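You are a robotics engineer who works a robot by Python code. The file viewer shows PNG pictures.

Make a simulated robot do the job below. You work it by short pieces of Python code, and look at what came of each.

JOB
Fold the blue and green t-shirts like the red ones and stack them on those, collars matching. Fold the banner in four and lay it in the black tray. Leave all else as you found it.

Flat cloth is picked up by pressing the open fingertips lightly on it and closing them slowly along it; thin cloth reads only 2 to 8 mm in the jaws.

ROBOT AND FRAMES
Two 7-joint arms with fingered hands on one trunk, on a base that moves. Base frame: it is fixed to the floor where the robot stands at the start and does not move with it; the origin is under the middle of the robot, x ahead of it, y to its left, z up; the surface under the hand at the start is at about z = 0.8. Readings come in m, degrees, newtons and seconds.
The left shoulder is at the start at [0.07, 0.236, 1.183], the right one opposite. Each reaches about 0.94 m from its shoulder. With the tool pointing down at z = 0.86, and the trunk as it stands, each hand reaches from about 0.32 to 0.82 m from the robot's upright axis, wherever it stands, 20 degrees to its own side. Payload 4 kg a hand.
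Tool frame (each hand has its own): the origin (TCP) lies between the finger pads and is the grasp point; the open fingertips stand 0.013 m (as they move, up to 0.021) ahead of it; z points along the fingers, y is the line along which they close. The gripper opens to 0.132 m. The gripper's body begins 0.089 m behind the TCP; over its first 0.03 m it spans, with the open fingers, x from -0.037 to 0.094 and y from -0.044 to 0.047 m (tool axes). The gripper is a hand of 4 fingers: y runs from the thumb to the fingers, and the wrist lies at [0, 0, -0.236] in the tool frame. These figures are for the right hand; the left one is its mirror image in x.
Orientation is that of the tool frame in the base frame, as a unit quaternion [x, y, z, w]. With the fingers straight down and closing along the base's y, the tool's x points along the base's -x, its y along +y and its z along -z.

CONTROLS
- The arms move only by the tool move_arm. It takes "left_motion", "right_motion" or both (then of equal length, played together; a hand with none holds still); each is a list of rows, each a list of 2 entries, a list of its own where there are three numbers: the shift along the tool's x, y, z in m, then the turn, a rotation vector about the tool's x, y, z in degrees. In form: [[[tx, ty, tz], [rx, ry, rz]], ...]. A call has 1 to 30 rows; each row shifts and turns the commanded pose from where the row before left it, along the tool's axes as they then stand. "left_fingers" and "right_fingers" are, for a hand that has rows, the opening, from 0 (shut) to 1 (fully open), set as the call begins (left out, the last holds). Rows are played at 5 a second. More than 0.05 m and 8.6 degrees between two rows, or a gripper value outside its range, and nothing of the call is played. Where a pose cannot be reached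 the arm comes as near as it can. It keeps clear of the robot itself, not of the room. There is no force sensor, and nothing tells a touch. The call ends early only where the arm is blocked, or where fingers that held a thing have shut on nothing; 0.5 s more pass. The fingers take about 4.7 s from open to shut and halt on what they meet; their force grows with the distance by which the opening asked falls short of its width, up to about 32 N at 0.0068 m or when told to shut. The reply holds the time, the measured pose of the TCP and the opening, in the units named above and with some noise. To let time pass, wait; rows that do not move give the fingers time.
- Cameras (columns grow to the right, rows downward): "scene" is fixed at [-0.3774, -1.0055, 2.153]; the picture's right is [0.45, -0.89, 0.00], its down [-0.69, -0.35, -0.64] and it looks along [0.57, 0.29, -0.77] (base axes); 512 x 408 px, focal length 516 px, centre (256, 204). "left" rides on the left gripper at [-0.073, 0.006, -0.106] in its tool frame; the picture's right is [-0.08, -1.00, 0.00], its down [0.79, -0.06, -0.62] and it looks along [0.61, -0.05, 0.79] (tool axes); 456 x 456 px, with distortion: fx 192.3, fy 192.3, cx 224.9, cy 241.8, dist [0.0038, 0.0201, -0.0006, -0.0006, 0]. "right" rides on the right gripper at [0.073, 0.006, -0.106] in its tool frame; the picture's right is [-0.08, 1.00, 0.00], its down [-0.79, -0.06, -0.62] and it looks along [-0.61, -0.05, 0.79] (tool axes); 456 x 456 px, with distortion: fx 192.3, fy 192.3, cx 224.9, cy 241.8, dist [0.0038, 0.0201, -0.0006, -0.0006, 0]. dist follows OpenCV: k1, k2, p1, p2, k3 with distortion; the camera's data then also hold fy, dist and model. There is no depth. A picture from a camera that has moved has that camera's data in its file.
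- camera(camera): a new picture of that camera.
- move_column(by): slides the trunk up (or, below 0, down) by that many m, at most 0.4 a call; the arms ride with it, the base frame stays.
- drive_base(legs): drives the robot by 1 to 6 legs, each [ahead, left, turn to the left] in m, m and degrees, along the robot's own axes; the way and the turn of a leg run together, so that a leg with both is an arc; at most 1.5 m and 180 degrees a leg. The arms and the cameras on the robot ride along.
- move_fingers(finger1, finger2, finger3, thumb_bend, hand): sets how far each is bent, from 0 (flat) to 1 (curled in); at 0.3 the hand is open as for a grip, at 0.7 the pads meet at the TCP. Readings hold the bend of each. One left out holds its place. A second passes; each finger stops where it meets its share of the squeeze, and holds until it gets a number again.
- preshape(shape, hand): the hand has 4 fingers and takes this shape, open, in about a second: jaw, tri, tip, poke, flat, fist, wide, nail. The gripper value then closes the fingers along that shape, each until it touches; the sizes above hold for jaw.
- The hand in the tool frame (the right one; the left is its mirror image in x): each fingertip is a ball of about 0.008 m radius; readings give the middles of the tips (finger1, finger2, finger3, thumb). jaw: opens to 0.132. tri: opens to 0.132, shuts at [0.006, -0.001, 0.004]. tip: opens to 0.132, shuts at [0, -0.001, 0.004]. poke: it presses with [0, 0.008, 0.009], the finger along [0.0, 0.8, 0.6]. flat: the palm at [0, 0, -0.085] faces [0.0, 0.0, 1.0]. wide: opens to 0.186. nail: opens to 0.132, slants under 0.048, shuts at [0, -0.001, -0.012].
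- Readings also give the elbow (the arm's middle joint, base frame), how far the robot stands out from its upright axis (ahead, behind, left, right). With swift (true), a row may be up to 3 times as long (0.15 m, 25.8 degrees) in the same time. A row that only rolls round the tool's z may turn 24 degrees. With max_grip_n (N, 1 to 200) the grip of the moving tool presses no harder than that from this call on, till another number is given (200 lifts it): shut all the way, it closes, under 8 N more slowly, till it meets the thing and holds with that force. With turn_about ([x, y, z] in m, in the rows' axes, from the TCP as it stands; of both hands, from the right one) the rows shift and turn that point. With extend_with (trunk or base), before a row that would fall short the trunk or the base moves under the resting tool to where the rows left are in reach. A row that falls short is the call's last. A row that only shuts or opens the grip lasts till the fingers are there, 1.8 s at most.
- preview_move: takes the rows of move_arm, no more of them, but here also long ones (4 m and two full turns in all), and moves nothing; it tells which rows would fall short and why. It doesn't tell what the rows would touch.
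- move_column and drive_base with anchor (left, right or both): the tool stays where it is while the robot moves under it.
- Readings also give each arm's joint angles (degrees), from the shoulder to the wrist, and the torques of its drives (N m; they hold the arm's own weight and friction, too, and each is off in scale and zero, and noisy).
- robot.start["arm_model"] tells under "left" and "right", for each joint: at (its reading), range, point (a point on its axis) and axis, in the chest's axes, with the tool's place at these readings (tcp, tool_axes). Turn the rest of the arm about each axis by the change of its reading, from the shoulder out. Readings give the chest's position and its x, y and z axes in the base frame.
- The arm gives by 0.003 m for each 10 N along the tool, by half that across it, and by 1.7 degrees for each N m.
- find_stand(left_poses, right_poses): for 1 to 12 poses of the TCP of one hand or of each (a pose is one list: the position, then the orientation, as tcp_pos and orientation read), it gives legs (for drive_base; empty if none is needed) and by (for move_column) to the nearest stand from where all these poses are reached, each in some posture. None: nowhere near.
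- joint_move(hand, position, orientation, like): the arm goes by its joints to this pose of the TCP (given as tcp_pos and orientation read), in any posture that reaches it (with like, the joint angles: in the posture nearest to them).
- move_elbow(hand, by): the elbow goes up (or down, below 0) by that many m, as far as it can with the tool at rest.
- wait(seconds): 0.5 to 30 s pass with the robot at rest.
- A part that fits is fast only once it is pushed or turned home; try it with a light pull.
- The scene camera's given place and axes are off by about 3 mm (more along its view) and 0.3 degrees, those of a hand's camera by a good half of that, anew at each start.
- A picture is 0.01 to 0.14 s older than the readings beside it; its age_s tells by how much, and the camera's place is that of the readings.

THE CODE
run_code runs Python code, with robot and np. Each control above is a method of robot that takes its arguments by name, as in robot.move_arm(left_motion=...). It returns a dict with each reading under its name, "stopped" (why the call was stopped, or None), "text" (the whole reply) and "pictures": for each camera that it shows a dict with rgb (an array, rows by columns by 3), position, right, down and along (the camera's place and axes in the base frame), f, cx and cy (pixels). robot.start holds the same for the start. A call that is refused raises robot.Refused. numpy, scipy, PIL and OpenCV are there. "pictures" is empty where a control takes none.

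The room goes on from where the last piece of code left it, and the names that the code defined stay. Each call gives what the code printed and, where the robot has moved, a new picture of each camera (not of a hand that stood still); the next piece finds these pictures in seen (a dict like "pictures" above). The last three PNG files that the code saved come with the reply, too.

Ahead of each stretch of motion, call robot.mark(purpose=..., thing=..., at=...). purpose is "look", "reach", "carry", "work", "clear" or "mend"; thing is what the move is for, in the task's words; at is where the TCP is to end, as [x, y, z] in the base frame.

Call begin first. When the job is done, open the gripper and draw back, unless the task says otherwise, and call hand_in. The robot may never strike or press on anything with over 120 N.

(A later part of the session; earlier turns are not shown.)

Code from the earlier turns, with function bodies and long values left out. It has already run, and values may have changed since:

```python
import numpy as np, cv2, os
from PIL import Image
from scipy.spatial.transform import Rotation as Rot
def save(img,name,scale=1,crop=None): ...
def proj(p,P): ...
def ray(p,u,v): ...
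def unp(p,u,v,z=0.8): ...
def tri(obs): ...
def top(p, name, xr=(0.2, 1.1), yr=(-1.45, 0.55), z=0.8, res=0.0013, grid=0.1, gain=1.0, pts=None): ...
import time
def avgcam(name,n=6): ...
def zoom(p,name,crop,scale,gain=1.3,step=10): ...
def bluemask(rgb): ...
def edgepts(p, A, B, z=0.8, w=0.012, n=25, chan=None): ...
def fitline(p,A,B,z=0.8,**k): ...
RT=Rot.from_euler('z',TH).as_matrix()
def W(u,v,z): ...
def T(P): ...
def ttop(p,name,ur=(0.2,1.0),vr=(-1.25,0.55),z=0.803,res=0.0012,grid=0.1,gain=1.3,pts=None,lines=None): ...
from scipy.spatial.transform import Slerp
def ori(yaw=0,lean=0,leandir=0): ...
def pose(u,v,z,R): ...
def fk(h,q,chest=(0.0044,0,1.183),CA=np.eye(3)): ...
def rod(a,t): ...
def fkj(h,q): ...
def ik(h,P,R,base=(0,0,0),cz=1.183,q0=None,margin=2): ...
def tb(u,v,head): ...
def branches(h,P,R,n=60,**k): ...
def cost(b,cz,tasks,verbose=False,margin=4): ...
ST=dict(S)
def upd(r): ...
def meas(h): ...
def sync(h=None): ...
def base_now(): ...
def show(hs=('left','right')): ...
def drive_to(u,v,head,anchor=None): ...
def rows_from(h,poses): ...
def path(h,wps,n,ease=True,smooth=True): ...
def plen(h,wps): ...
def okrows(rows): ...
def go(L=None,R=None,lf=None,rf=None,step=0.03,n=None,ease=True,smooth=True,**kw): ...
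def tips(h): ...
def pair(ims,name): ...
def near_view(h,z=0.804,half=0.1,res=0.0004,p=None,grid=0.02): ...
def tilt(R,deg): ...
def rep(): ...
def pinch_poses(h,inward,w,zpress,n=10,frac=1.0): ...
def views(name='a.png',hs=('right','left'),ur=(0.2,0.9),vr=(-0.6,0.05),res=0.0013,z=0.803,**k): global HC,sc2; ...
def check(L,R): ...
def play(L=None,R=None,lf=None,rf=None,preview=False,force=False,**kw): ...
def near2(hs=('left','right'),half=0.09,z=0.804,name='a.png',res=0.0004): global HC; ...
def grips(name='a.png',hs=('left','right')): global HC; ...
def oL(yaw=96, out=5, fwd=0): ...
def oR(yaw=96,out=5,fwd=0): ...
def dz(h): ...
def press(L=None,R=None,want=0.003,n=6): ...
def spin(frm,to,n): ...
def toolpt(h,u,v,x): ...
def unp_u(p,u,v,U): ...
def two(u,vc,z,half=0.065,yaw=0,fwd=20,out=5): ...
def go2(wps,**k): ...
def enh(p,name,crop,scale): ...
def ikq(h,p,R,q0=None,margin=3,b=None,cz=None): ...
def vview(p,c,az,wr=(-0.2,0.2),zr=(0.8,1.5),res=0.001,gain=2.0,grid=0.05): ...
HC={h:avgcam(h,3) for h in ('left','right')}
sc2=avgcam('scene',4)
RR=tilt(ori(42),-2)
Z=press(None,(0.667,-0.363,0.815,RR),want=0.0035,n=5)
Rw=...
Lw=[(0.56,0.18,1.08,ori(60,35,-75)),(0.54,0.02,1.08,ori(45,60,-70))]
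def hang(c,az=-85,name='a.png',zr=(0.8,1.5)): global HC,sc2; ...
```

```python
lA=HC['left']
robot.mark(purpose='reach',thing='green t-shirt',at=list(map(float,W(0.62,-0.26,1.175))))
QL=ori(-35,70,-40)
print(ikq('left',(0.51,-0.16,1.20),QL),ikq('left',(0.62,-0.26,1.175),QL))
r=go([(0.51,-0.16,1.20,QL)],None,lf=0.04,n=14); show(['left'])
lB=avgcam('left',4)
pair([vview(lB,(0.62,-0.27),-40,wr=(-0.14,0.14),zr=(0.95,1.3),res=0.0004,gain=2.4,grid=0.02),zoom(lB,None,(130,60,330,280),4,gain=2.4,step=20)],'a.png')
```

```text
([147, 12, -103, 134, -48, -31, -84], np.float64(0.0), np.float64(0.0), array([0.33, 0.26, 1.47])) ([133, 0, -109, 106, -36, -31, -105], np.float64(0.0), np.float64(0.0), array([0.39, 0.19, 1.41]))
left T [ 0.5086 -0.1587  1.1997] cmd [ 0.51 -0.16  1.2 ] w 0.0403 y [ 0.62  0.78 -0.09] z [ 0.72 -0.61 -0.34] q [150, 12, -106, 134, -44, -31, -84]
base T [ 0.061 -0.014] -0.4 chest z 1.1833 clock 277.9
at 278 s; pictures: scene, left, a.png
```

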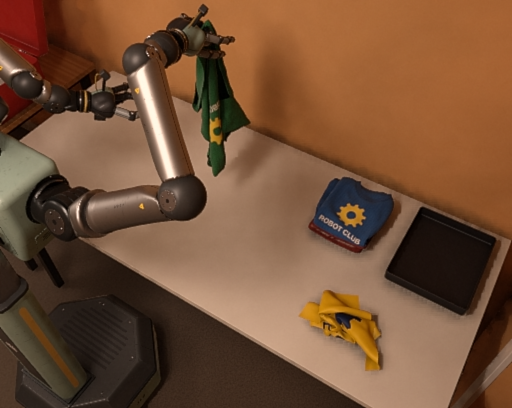

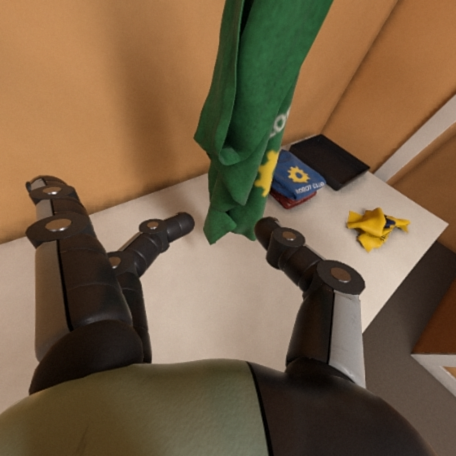

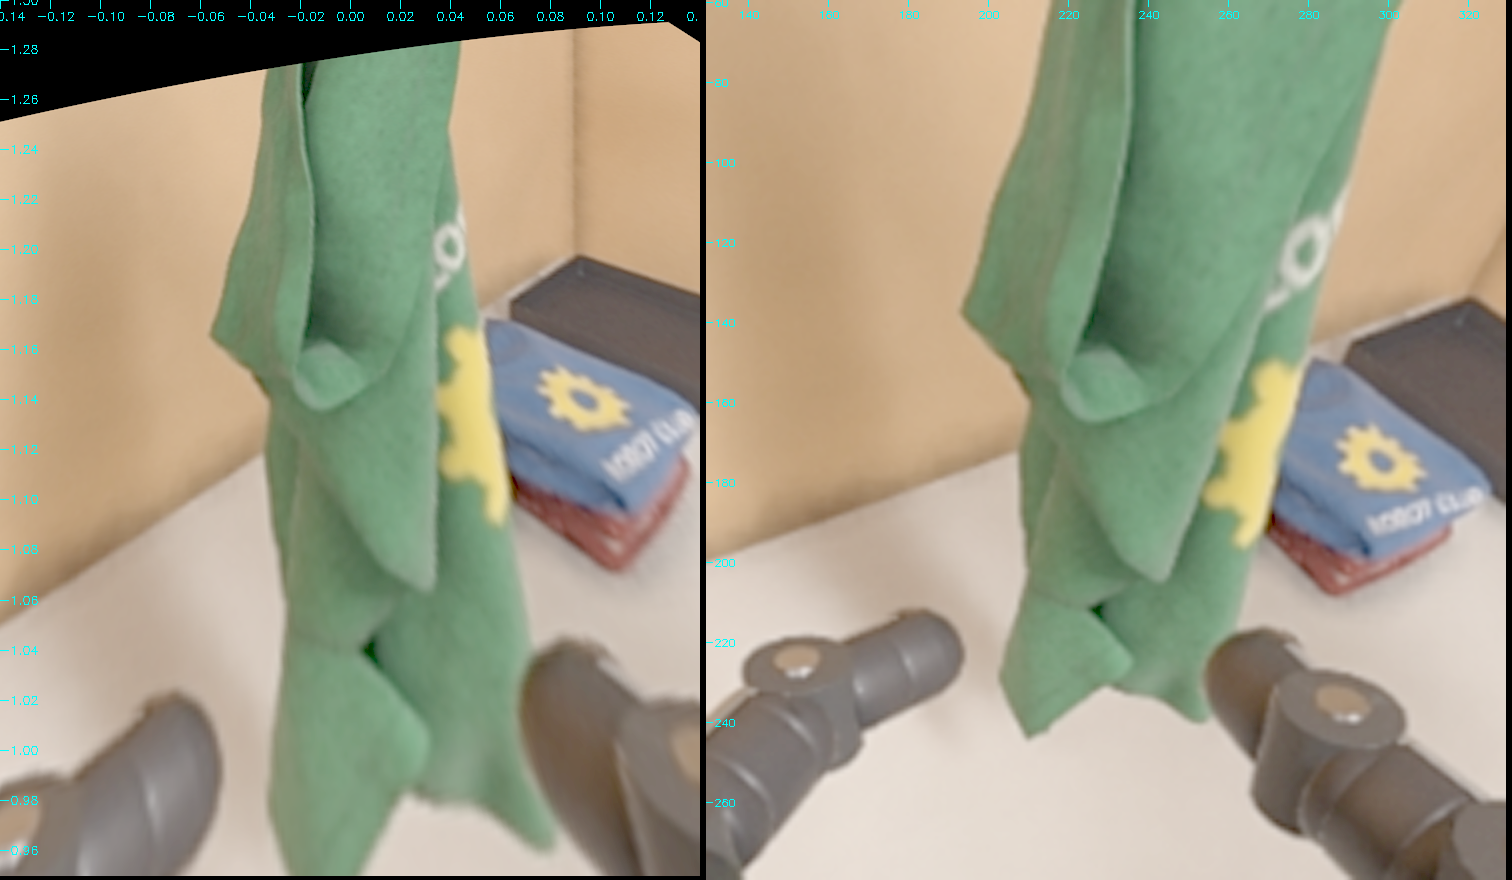

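```python
X,e=tri([(lB,193,137),(lA,331.5,188)]);print('flap far corner',T(X).round(3),e,proj(sc2,X).round(0))
X,e=tri([(lB,228,164),(sc2,196.5,111)]);print('curl bottom',T(X).round(3),e,proj(lA,X).round(0))
X,e=tri([(lB,243,204),(lA,266,203)]);print('next pleat bottom',T(X).round(3),e,proj(sc2,X).round(0))
def edge_match(pa,qa,pb,curve):
    best=None
    c=np.array(curve,float); 
    for i in range(len(c)-1):
        for t in np.linspace(0,1,20):
            q=c[i]*(1-t)+c[i+1]*t; X,e=tri([(pa,*qa),(pb,*q)]); s=np.abs(e).sum()
            if best is None or s<best[0]: best=(s,T(X).round(3),q.round(1))
    return best
for q in ((235,70),(233,100),(229,122),(224,140)): print(q,edge_match(lB,q,lA,[(398,266),(380,258),(366,250),(350,243),(335,233),(320,222)]))
print(T(lB['position']).round(3))
```

```text
flap far corner [ 0.681 -0.246  1.144] [array([2.1, 3.6]), array([ 3.3, -0.5])] [[205. 101.]]
curl bottom [ 0.621 -0.257  1.148] [array([-0.9, -2.7]), array([-0.4,  1.1])] [[312. 215.]]
next pleat bottom [ 0.595 -0.293  1.064] [array([1.6, 3.4]), array([ 2.8, -1.1])] [[203. 142.]]
(235, 70) (np.float64(0.6000000000000001), array([ 0.624, -0.249,  1.24 ]), array([355.1, 245.2]))
(233, 100) (np.float64(0.4), array([ 0.621, -0.25 ,  1.218]), array([343.7, 238.8]))
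(229, 122) (np.float64(0.4), array([ 0.62 , -0.248,  1.199]), array([335., 233.]))
(224, 140) (np.float64(0.4), array([ 0.619, -0.244,  1.181]), array([327.1, 227.2]))
[ 0.459 -0.1    1.305]
at 278 s; pictures: none, as the robot has not moved
```

```python
QL=ori(-28,70,-28)
r=go([(0.58,-0.232,1.192,QL),(0.637,-0.25,1.188,QL)],None,lf=0.036,n=12); show(['left'])
lC=avgcam('left',3); zoom(lC,'a.png',(130,100,330,300),4,gain=2.4,step=20)
```

```text
left T [ 0.6368 -0.2488  1.1882] cmd [ 0.637 -0.25   1.188] w 0.0356 y [0.47 0.88 0.  ] z [ 0.83 -0.44 -0.35] q [144, -9, -114, 101, -45, -25, -89]
base T [ 0.061 -0.014] -0.4 chest z 1.1837 clock 280.7
at 282 s; pictures: scene, left, a.png
```

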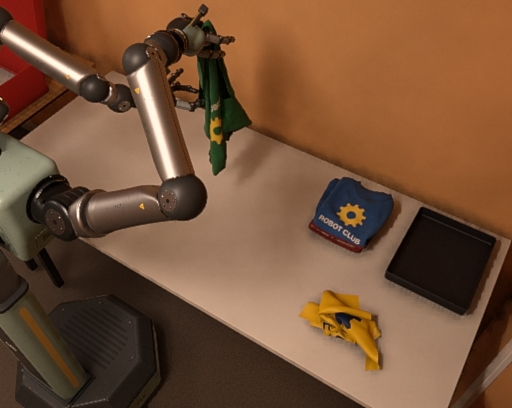

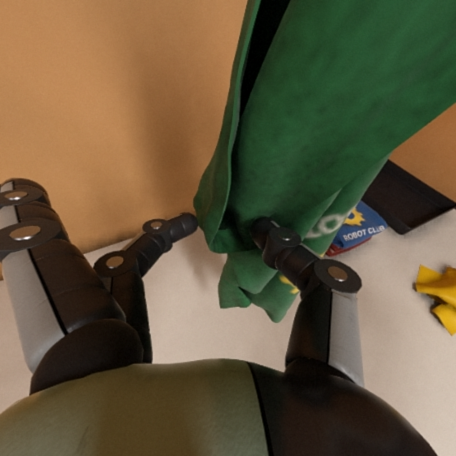

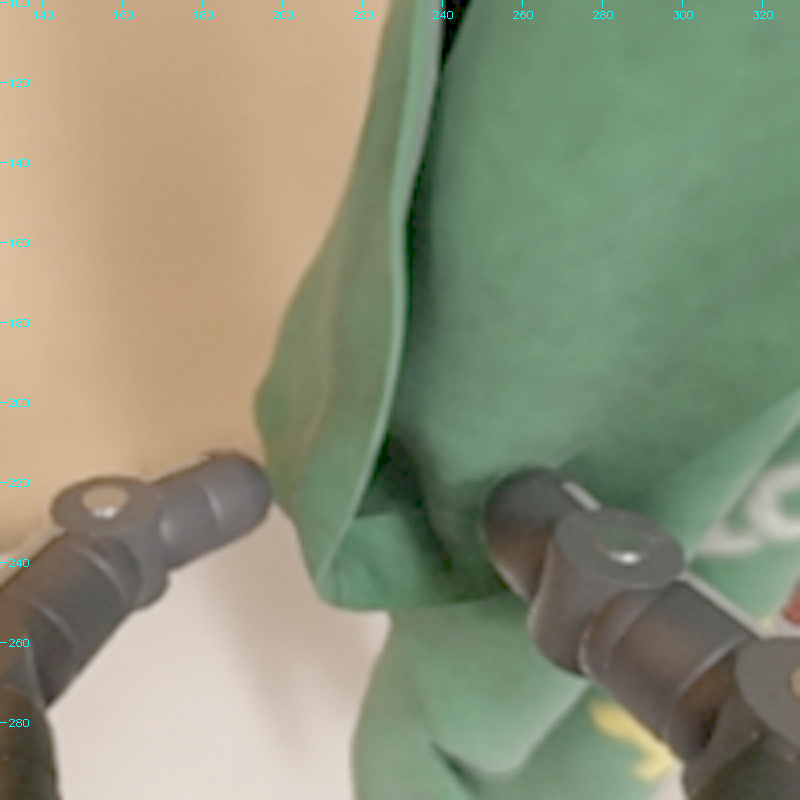

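```python
for P in ((0.624,-0.249,1.24),(0.621,-0.25,1.218),(0.62,-0.248,1.199),(0.619,-0.244,1.181),(0.681,-0.246,1.144),(0.621,-0.252,1.148)): print(P,proj(lC,W(*P)).round(0))
X,e=tri([(lB,193,137),(lC,193.5,201)]);print('flap far corner',T(X).round(3),e)
X,e=tri([(lB,218.5,154),(lC,209.5,247)]);print('edge foot',T(X).round(3),e)
X,e=tri([(lB,229,145),(lC,232,227)]);print('curl tip',T(X).round(3),e)
print(tips('left').round(3))
```

```text
(0.624, -0.249, 1.24) [[248. 181.]]
(0.621, -0.25, 1.218) [[245. 219.]]
(0.62, -0.248, 1.199) [[238. 241.]]
(0.619, -0.244, 1.181) [[230. 259.]]
(0.681, -0.246, 1.144) [[199. 223.]]
(0.621, -0.252, 1.148) [[234. 271.]]
flap far corner [ 0.714 -0.258  1.132] [array([-3.2, -2.6]), array([4.2, 3.2])]
edge foot [ 0.64  -0.247  1.153] [array([-5.7, -3.2]), array([8.6, 4.9])]
curl tip [ 0.653 -0.275  1.15 ] [array([-5.2, -2.6]), array([7.6, 4. ])]
[[ 0.682 -0.156  1.215]
 [ 0.652 -0.228  1.186]
 [ 0.667 -0.149  1.171]
 [ 0.626 -0.274  1.188]]
at 282 s; pictures: none, as the robot has not moved
```

```python
r=go([(0.648,-0.248,1.184,QL)],None,lf=0.018,n=6); time.sleep(1.0)
lD=avgcam('left',3); zoom(lD,'a.png',(130,100,330,300),4,gain=2.4,step=20)
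for P in ((0.624,-0.249,1.24),(0.621,-0.25,1.218),(0.62,-0.248,1.199),(0.619,-0.244,1.181),(0.681,-0.246,1.144),(0.621,-0.252,1.148)): print(P,proj(lD,W(*P)).round(0))
```

```text
(0.624, -0.249, 1.24) [[271. 188.]]
(0.621, -0.25, 1.218) [[263. 228.]]
(0.62, -0.248, 1.199) [[253. 251.]]
(0.619, -0.244, 1.181) [[242. 269.]]
(0.681, -0.246, 1.144) [[206. 228.]]
(0.621, -0.252, 1.148) [[244. 280.]]
at 286 s; pictures: scene, left, a.png
```

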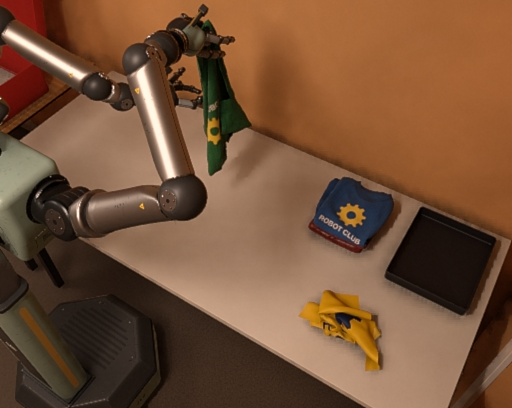

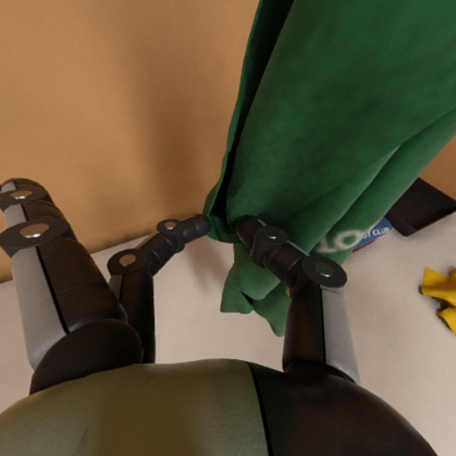

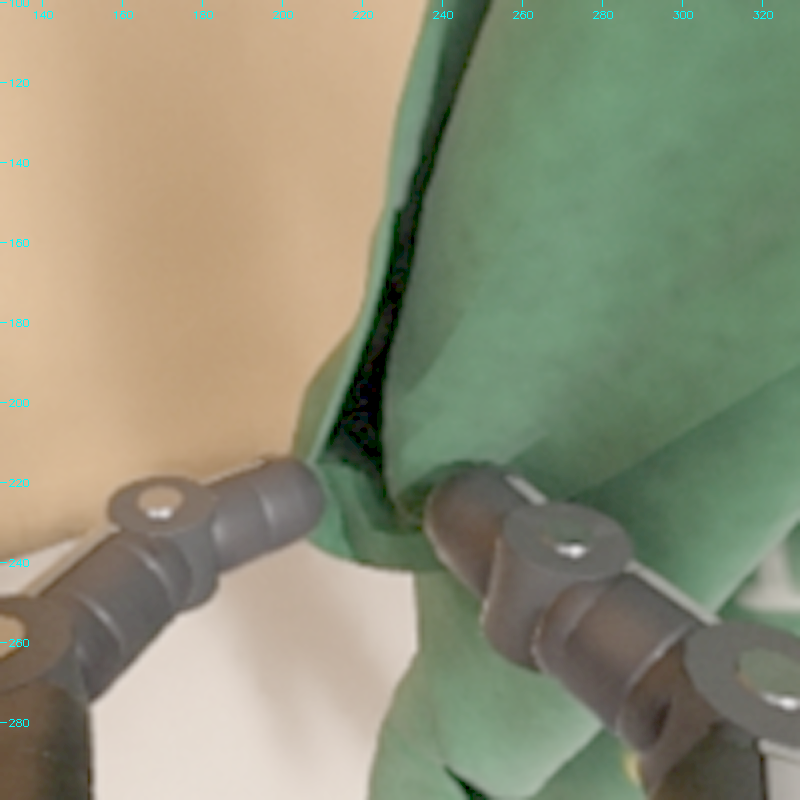

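```python
robot.mark(purpose='mend',thing='green t-shirt',at=list(map(float,W(0.645,-0.235,1.185))))
r=go([(0.60,-0.235,1.187,QL),(0.595,-0.222,1.188,QL)],None,lf=0.036,n=8); time.sleep(2.4)
r=upd(robot.wait(seconds=1.0))
lE=avgcam('left',3); sc2=avgcam('scene',3); zoom(lE,'a.png',(150,60,350,280),4,gain=2.4,step=20)
for P in ((0.624,-0.249,1.24),(0.621,-0.25,1.218),(0.62,-0.248,1.199),(0.619,-0.244,1.181),(0.681,-0.246,1.144),(0.621,-0.252,1.148)): print(P,proj(lE,W(*P)).round(0))
print(tips('left').round(3))
```

```text
(0.624, -0.249, 1.24) [[254. 118.]]
(0.621, -0.25, 1.218) [[251. 157.]]
(0.62, -0.248, 1.199) [[244. 182.]]
(0.619, -0.244, 1.181) [[237. 202.]]
(0.681, -0.246, 1.144) [[208. 186.]]
(0.621, -0.252, 1.148) [[239. 222.]]
[[ 0.64  -0.128  1.213]
 [ 0.61  -0.201  1.187]
 [ 0.624 -0.12   1.17 ]
 [ 0.583 -0.246  1.187]]
at 290 s; pictures: scene, left, a.png
```

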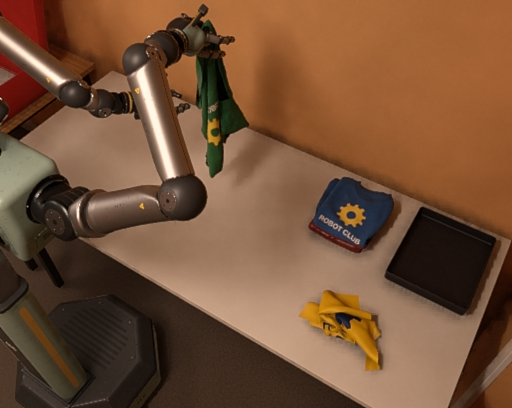

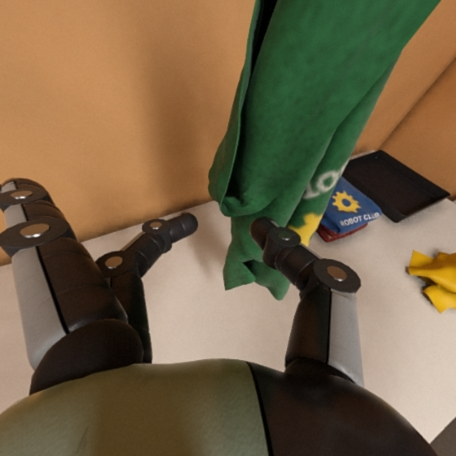

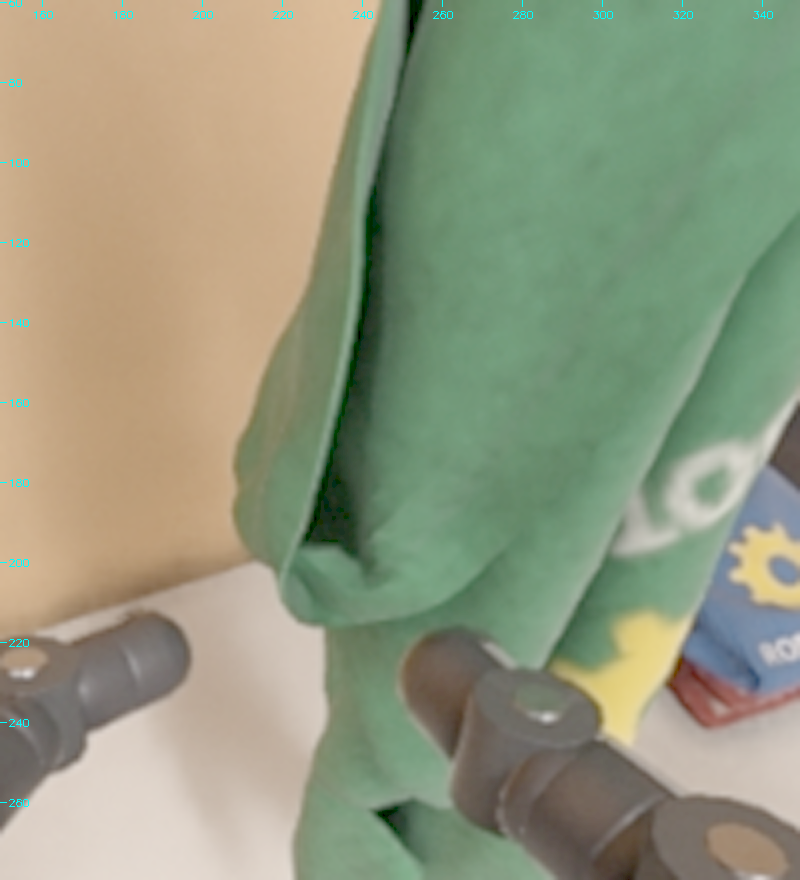

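```python
sc2=avgcam('scene',6)
im=zoom(sc2,None,(180,50,240,130),10,gain=2.4)
for q,col in (((240,125),(255,0,0)),((235,160),(255,255,0)),((228,183),(255,0,255)),((220,205),(0,0,255)),((228,215),(0,255,255))):
    d=ray(lE,*q)
    for t in np.arange(0.12,0.26,0.01):
        P=lE['position']+t*d; uv=proj(sc2,P)[0]; c=(int((uv[0]-180+.5)*10),int((uv[1]-50+.5)*10)); cv2.circle(im,c,2,col,-1)
        if abs(t*100%2)<0.01 or abs(t*100%2-2)<0.01: cv2.putText(im,'%d'%round(t*100),(c[0]-5,c[1]-5),0,0.3,col,1)
    print(q,[T(lE['position']+t*d).round(3).tolist() for t in (0.15,0.17,0.19,0.21)])
Image.fromarray(im).save('a.png')
```

```text
(240, 125) [[0.643, -0.253, 1.226], [0.658, -0.263, 1.217], [0.673, -0.273, 1.208], [0.688, -0.282, 1.199]]
(235, 160) [[0.634, -0.247, 1.208], [0.648, -0.256, 1.196], [0.662, -0.265, 1.185], [0.675, -0.274, 1.174]]
(228, 183) [[0.627, -0.239, 1.195], [0.64, -0.247, 1.182], [0.653, -0.255, 1.169], [0.666, -0.263, 1.156]]
(220, 205) [[0.62, -0.229, 1.183], [0.631, -0.236, 1.168], [0.643, -0.242, 1.154], [0.655, -0.249, 1.139]]
(228, 215) [[0.612, -0.233, 1.179], [0.622, -0.24, 1.163], [0.633, -0.247, 1.148], [0.644, -0.254, 1.133]]
at 290 s; pictures: a.png
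```

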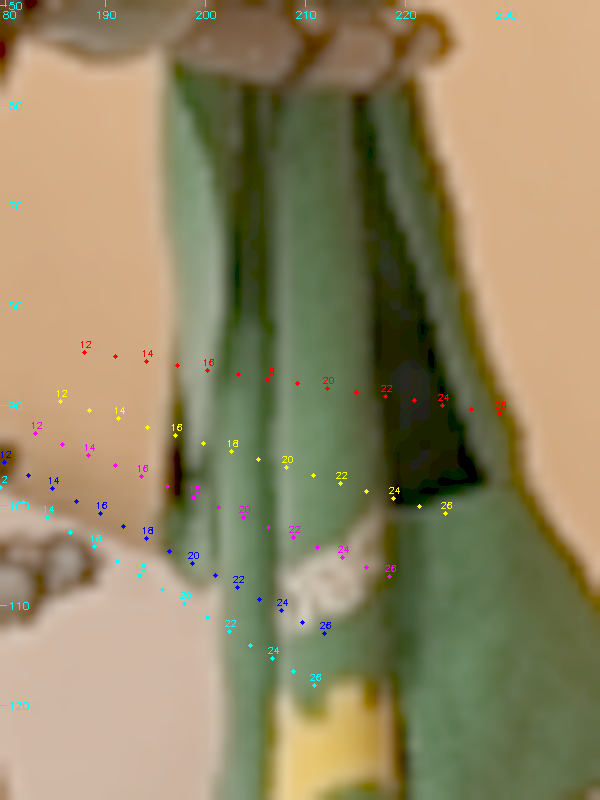

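```python
QL=ori(-42,70,-42)
def at_tip(R,tip_t,P):   # TCP (table frame) that puts the tool point tip_t at P
    return tuple(np.array(P)-T(R.apply(tip_t)))
th=[0,-0.0245,0.004]
r=go([(*at_tip(QL,th,(0.61,-0.25,1.178)),QL),(*at_tip(QL,th,(0.638,-0.256,1.175)),QL)],None,lf=0.03,n=10); time.sleep(0.8)
print(tips('left').round(3)); show(['left'])
lF=avgcam('left',3); sc2=avgcam('scene',4)
pair([zoom(lF,None,(150,120,310,280),5,gain=2.4,step=20),zoom(sc2,None,(175,60,235,130),10,gain=2.4)],'a.png')
for P in ((0.641,-0.251,1.202),(0.640,-0.247,1.182),(0.641,-0.241,1.156)): print(P,proj(lF,W(*P)).round(0))
```

```text
[[ 0.716 -0.159  1.201]
 [ 0.669 -0.22   1.175]
 [ 0.704 -0.146  1.159]
 [ 0.637 -0.253  1.175]]
left T [ 0.6502 -0.2336  1.1765] cmd [ 0.6516 -0.2353  1.1764] w 0.0295 y [0.67 0.74 0.  ] z [ 0.7  -0.63 -0.34] q [138, 3, -119, 106, -22, -26, -113]
base T [ 0.061 -0.014] -0.4 chest z 1.1835 clock 292.7
(0.641, -0.251, 1.202) [[262. 201.]]
(0.64, -0.247, 1.182) [[252. 226.]]
(0.641, -0.241, 1.156) [[239. 250.]]
at 294 s; pictures: scene, left, a.png
```

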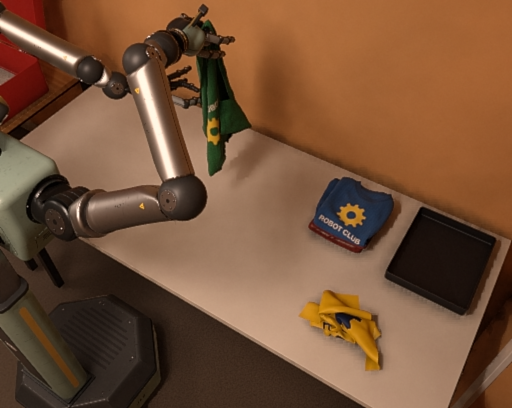

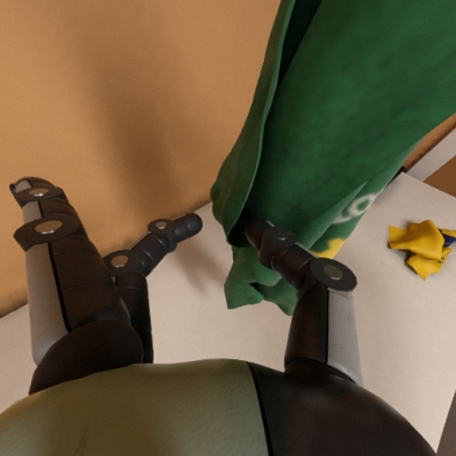

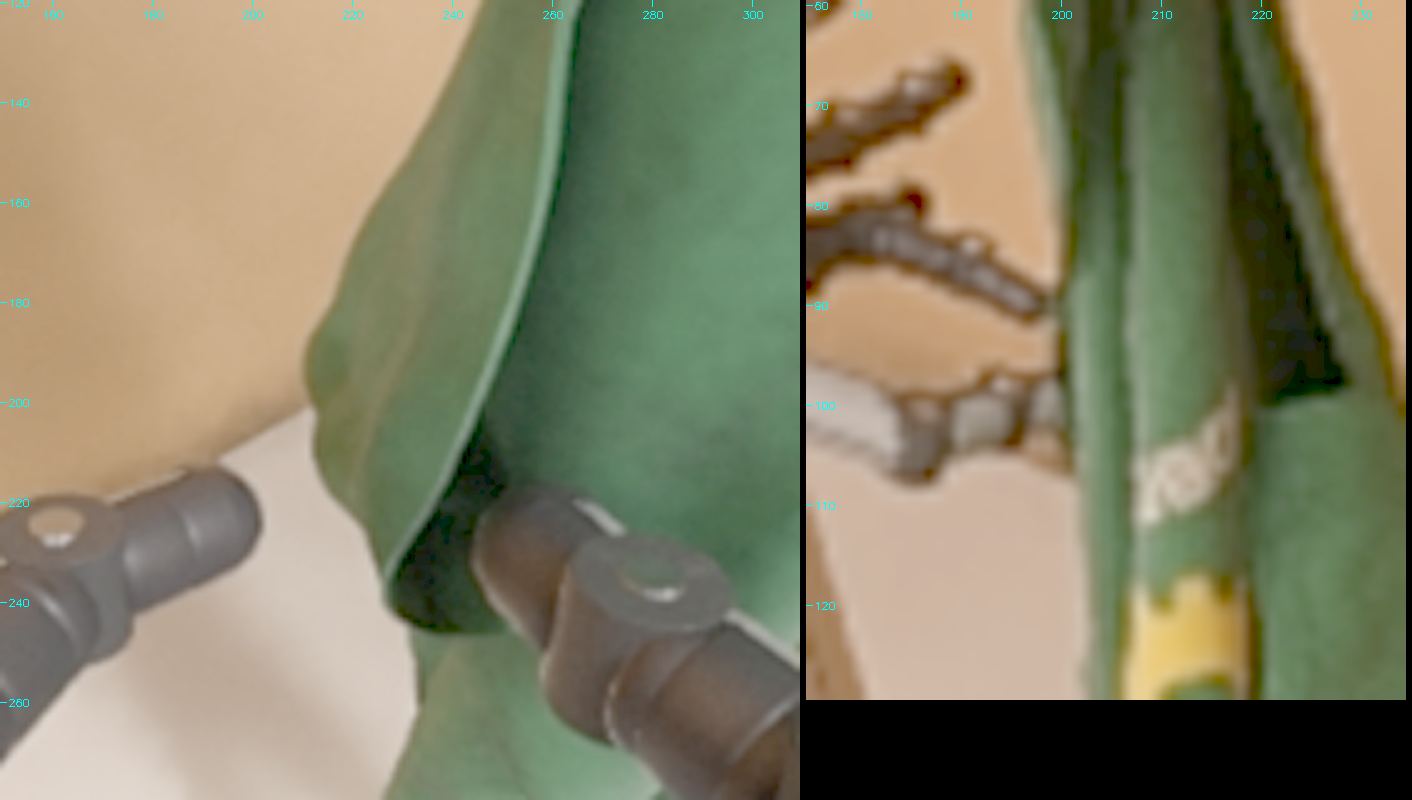

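```python
def frame(z,y):
    z=np.array(z,float);z/=np.linalg.norm(z);y=np.array(y,float);y-=z*(y@z);y/=np.linalg.norm(y)
    return Rot.from_matrix(RT@np.c_[np.cross(y,z),y,z])
QL=frame((0.66,-0.74,-0.1),(0.55,0.40,0.70)); print(T(QL.apply([0,1,0])).round(2))
print(ikq('left',(0.625,-0.205,1.16),QL),ikq('left',(0.66,-0.245,1.157),QL))
r=go([(0.628,-0.21,1.172),(0.622,-0.205,1.16,QL)],None,lf=0.038,n=11); time.sleep(2.4)
r=upd(robot.wait(seconds=0.8))
lG=avgcam('left',3); sc2=avgcam('scene',5)
pair([zoom(lG,None,(150,100,330,280),4.5,gain=2.4,step=20),zoom(sc2,None,(175,60,235,130),10,gain=2.4)],'a.png')
for P in ((0.641,-0.251,1.202),(0.640,-0.247,1.182),(0.641,-0.241,1.156),(0.695,-0.25,1.145)): print(P,proj(lG,W(*P)).round(0),proj(sc2,W(*P)).round(0))
```

```text
[0.57 0.41 0.72]
([145, -4, -144, 117, 19, -47, -169], np.float64(0.0), np.float64(0.0), array([0.35, 0.17, 1.45])) ([141, -10, -143, 107, 15, -43, -163], np.float64(0.0), np.float64(0.0), array([0.36, 0.14, 1.43]))
(0.641, -0.251, 1.202) [[200. 141.]] [[197.  93.]]
(0.64, -0.247, 1.182) [[218. 166.]] [[196.  98.]]
(0.641, -0.241, 1.156) [[235. 195.]] [[196. 104.]]
(0.695, -0.25, 1.145) [[214. 202.]] [[209.  98.]]
at 298 s; pictures: scene, left, a.png
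```

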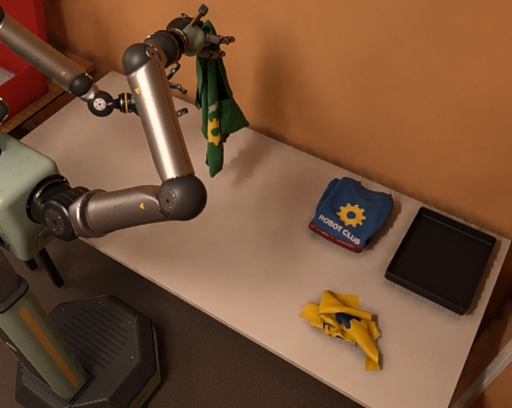

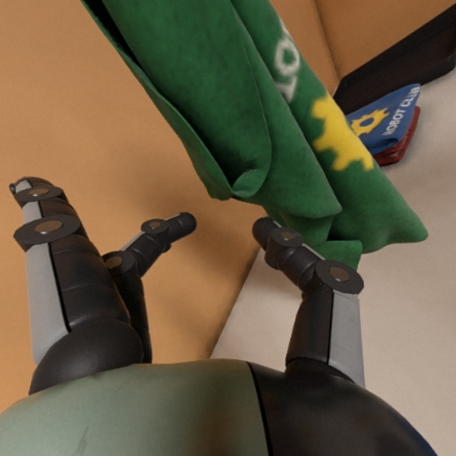

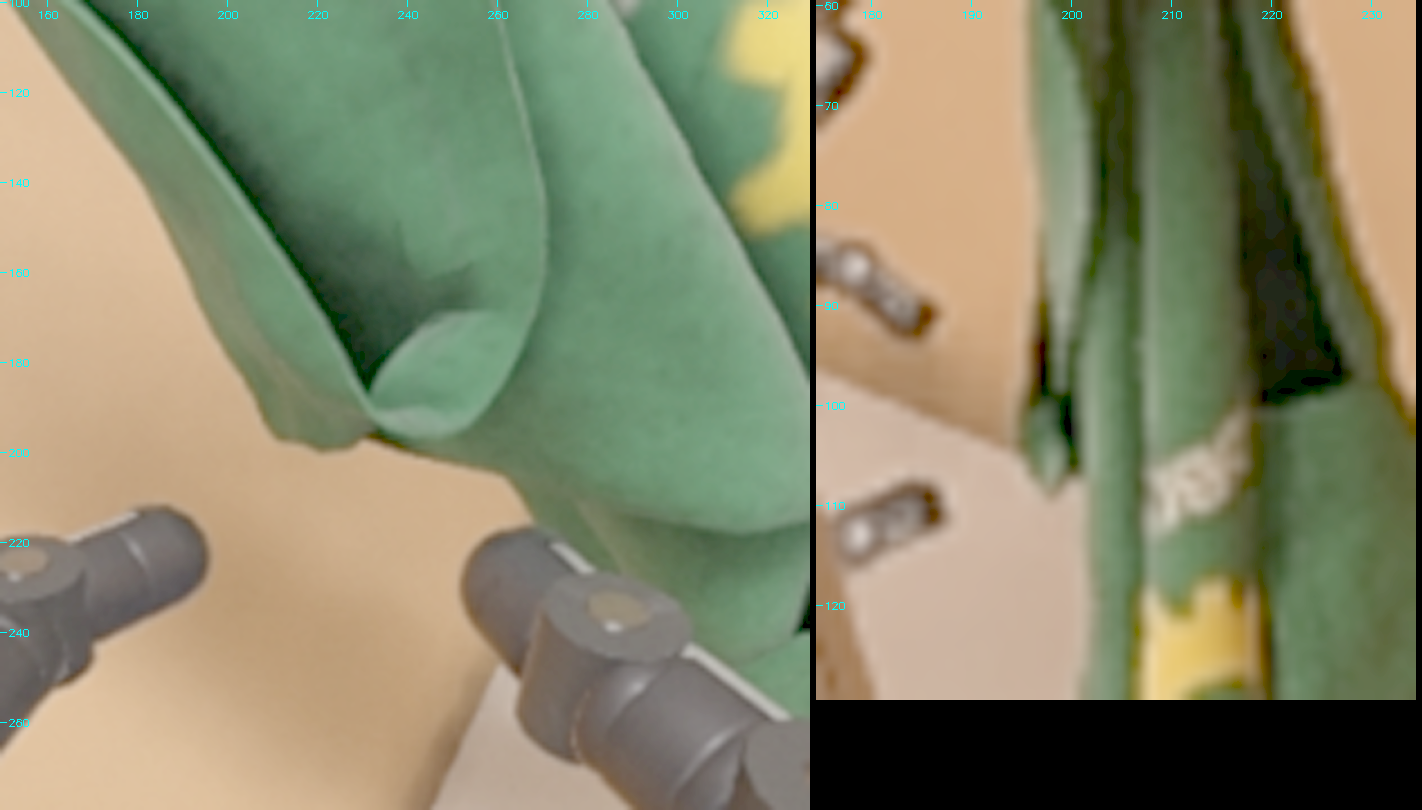

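```python
r=go([(0.646,-0.246,1.160,QL)],None,lf=0.048,n=8)
lH=avgcam('left',2); scH=avgcam('scene',3)
pair([zoom(lH,None,(150,130,330,310),4.5,gain=2.4,step=20),zoom(scH,None,(175,60,235,130),10,gain=2.4)],'a.png')
print(tips('left').round(3))
for P in ((0.640,-0.247,1.182),(0.641,-0.241,1.156),(0.638,-0.252,1.152)): print(P,proj(lH,W(*P)).round(0),proj(scH,W(*P)).round(0))
```

```text
[[ 0.683 -0.209  1.248]
 [ 0.667 -0.236  1.182]
 [ 0.706 -0.184  1.218]
 [ 0.628 -0.26   1.135]]
(0.64, -0.247, 1.182) [[207. 207.]] [[196.  98.]]
(0.641, -0.241, 1.156) [[230. 239.]] [[196. 104.]]
(0.638, -0.252, 1.152) [[244. 228.]] [[198. 107.]]
at 300 s; pictures: scene, left, a.png
```

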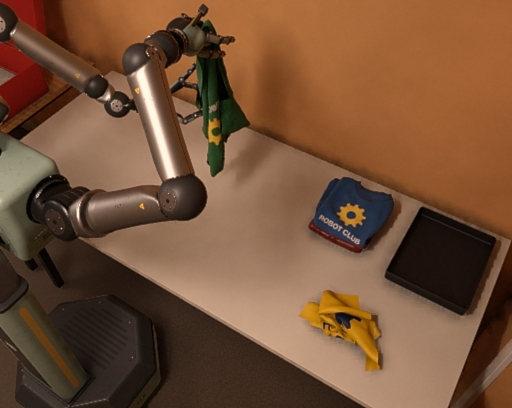

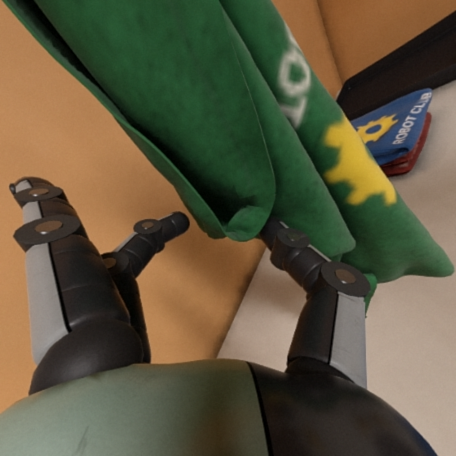

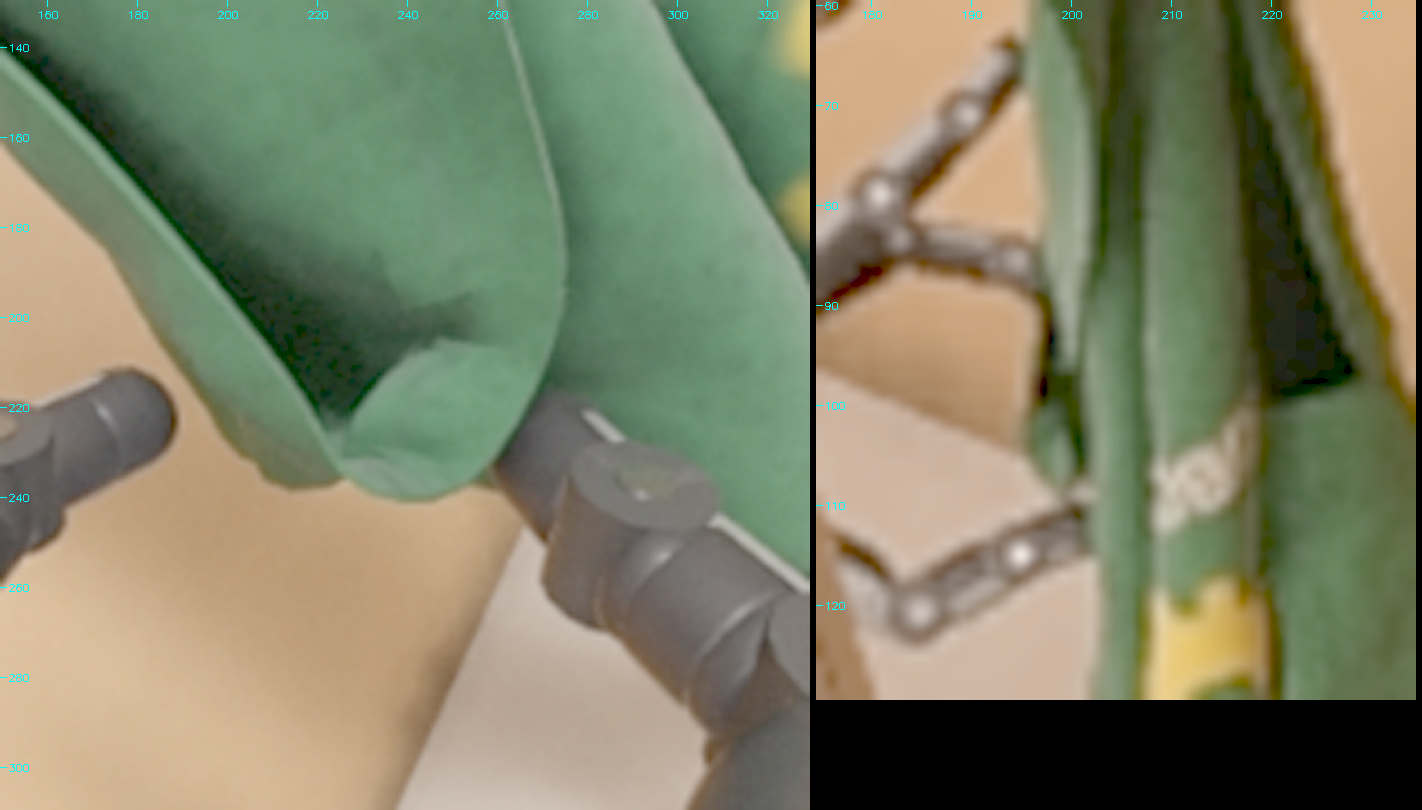

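```python
r=go([(0.648,-0.249,1.162,QL)],None,lf=0,n=11,max_grip_n=14,ease=False); print(ST['left_width'],ST['left_fingertips'])
lH=avgcam('left',2); scH=avgcam('scene',3)
pair([zoom(lH,None,(150,130,330,310),4.5,gain=2.4,step=20),zoom(scH,None,(175,60,235,130),10,gain=2.4)],'a.png')
```

```text
0.0 [[-0.023, 0.0783, 0.0041], [-0.0008, 0.0068, 0.0085], [0.0228, 0.0783, 0.0045], [-0.0002, -0.0115, 0.0049]]
at 308 s; pictures: scene, left, a.png
```

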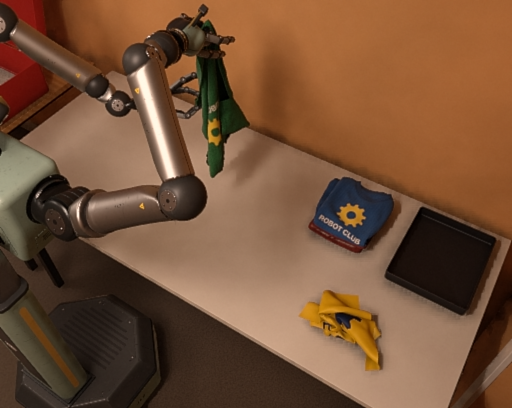

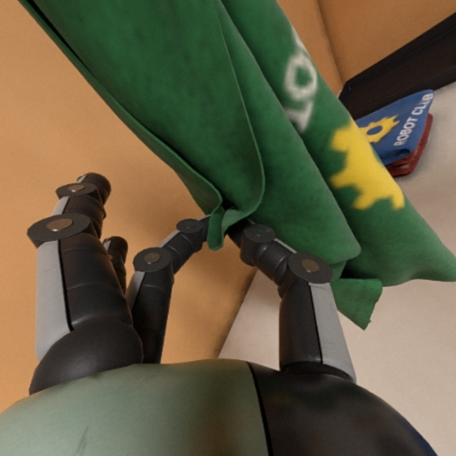

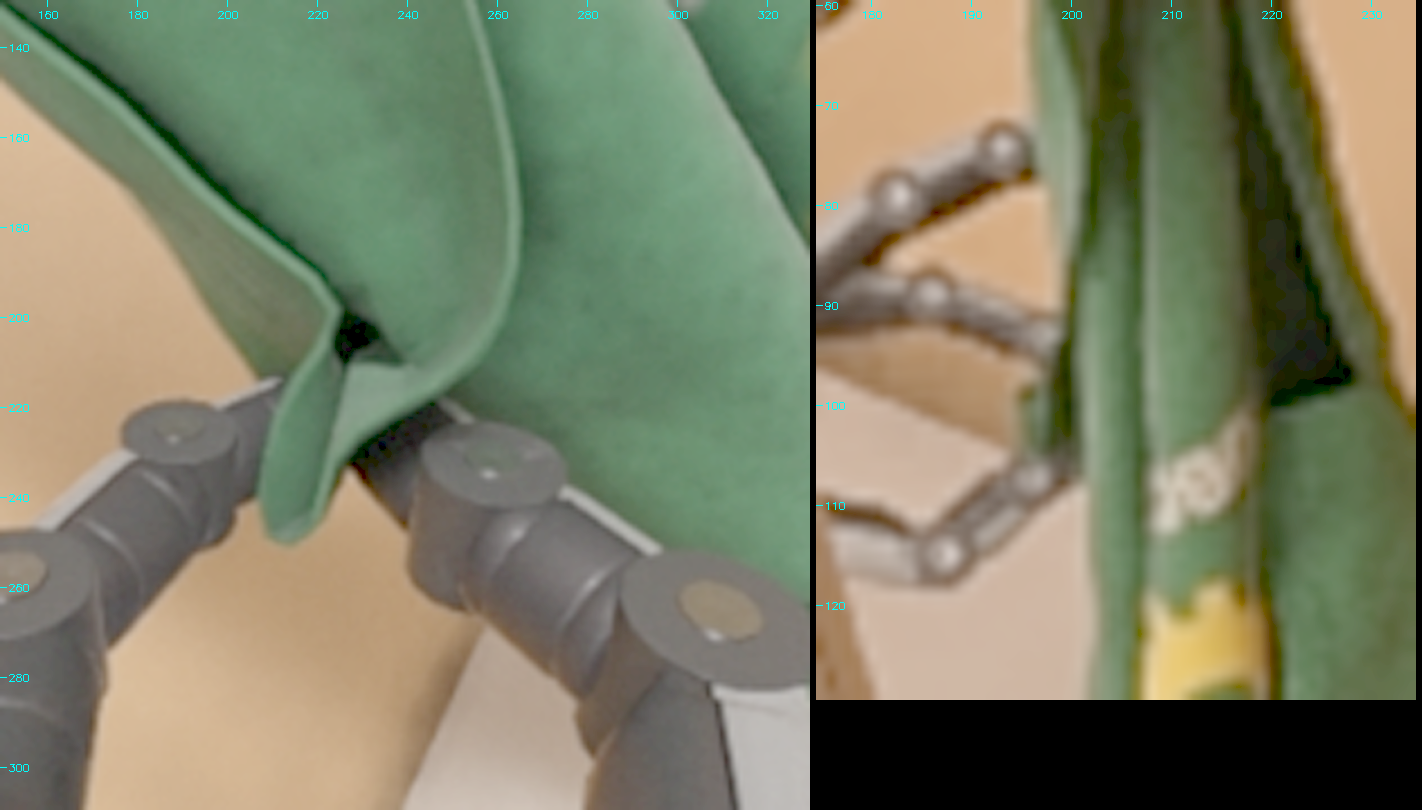

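```python
robot.mark(purpose='work',thing='green t-shirt',at=list(map(float,W(0.60,-0.03,1.39))))
Q2=ori(-20,72,-22)
mid=Slerp([0,1],Rot.concatenate([QL,Q2]))
Lw=[(0.635,-0.17,1.185,mid(0.3)),(0.62,-0.085,1.255,mid(0.65)),(0.605,-0.04,1.33,mid(0.9)),(0.60,-0.03,1.39,Q2)]
Rw=[(0.60,-0.30,1.39,ori(180,72,12))]
r=go(Lw,Rw,n=20); show(); time.sleep(2.4)
sc2=avgcam('scene',5); HC={h:avgcam(h,3) for h in ('left','right')}
pair([vview(q,(0.60,-0.165),0,wr=(-0.3,0.3),zr=(0.8,1.45),res=0.0012) for q in (sc2,HC['left'],HC['right'])],'a.png')
```

```text
left T [ 0.5983 -0.0282  1.3904] cmd [ 0.6  -0.03  1.39] w 0.0 y [ 0.36  0.93 -0.03] z [ 0.88 -0.35 -0.31] q [152, 29, -94, 115, -65, -9, -103]
right T [ 0.6011 -0.298   1.3913] cmd [ 0.6  -0.3   1.39] w 0.0014 y [ 0.14 -0.97 -0.2 ] z [ 0.93  0.2  -0.31] q [153, 68, -95, 120, -71, -2, -121]
base T [ 0.061 -0.014] -0.4 chest z 1.1836 clock 313.8
at 314 s; pictures: scene, right, left, a.png
```

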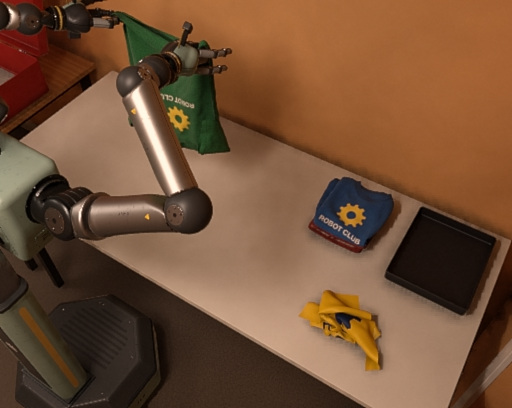

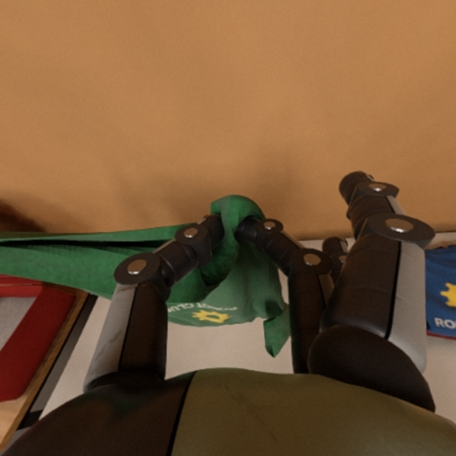

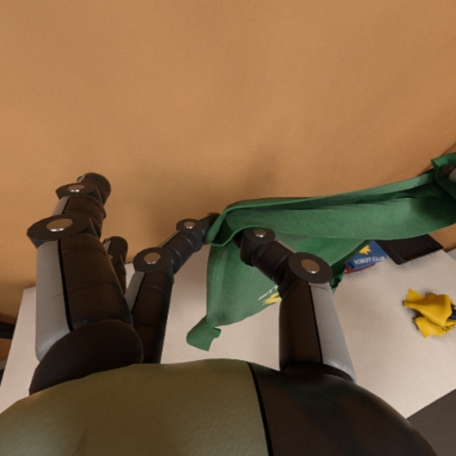

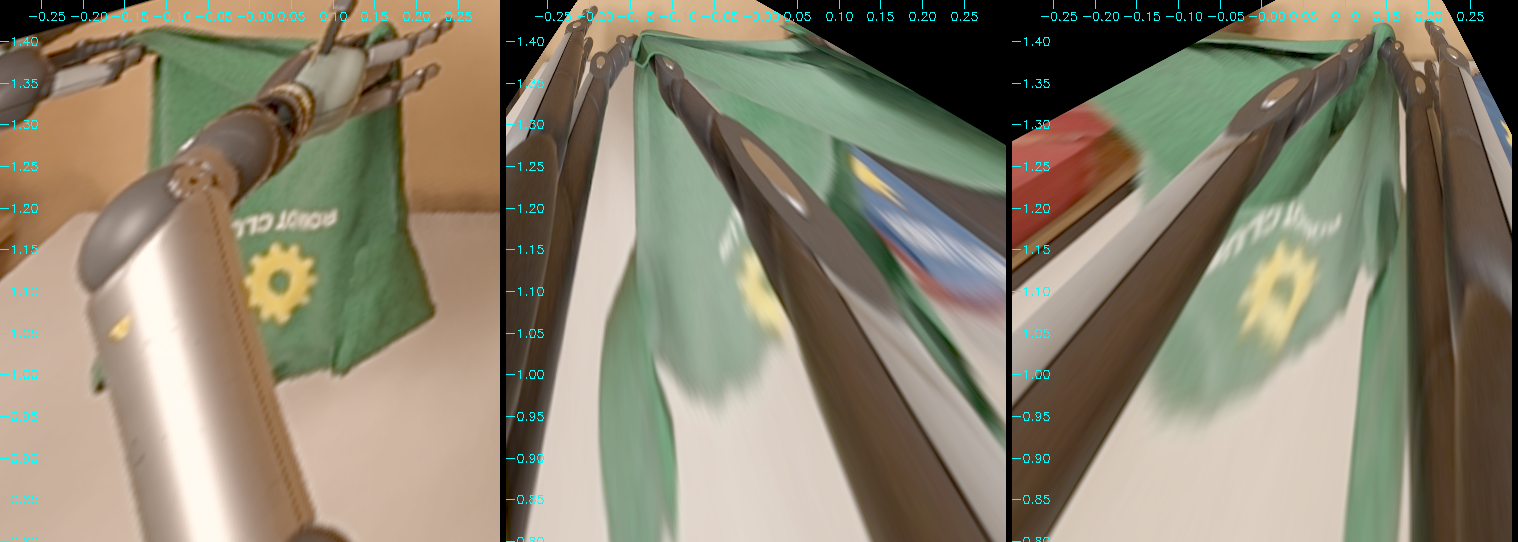

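```python
sc2=avgcam('scene',4); HC={h:avgcam(h,3) for h in ('left','right')}
Image.fromarray(zoom(sc2,None,(0,0,512,408),2.2,gain=1.5,step=50)).save('a.png')
pair([zoom(HC[h],None,(0,0,456,456),1.8,gain=2.0,step=50) for h in ('left','right')],'b.png')
```

```text
at 314 s; pictures: a.png, b.png
```

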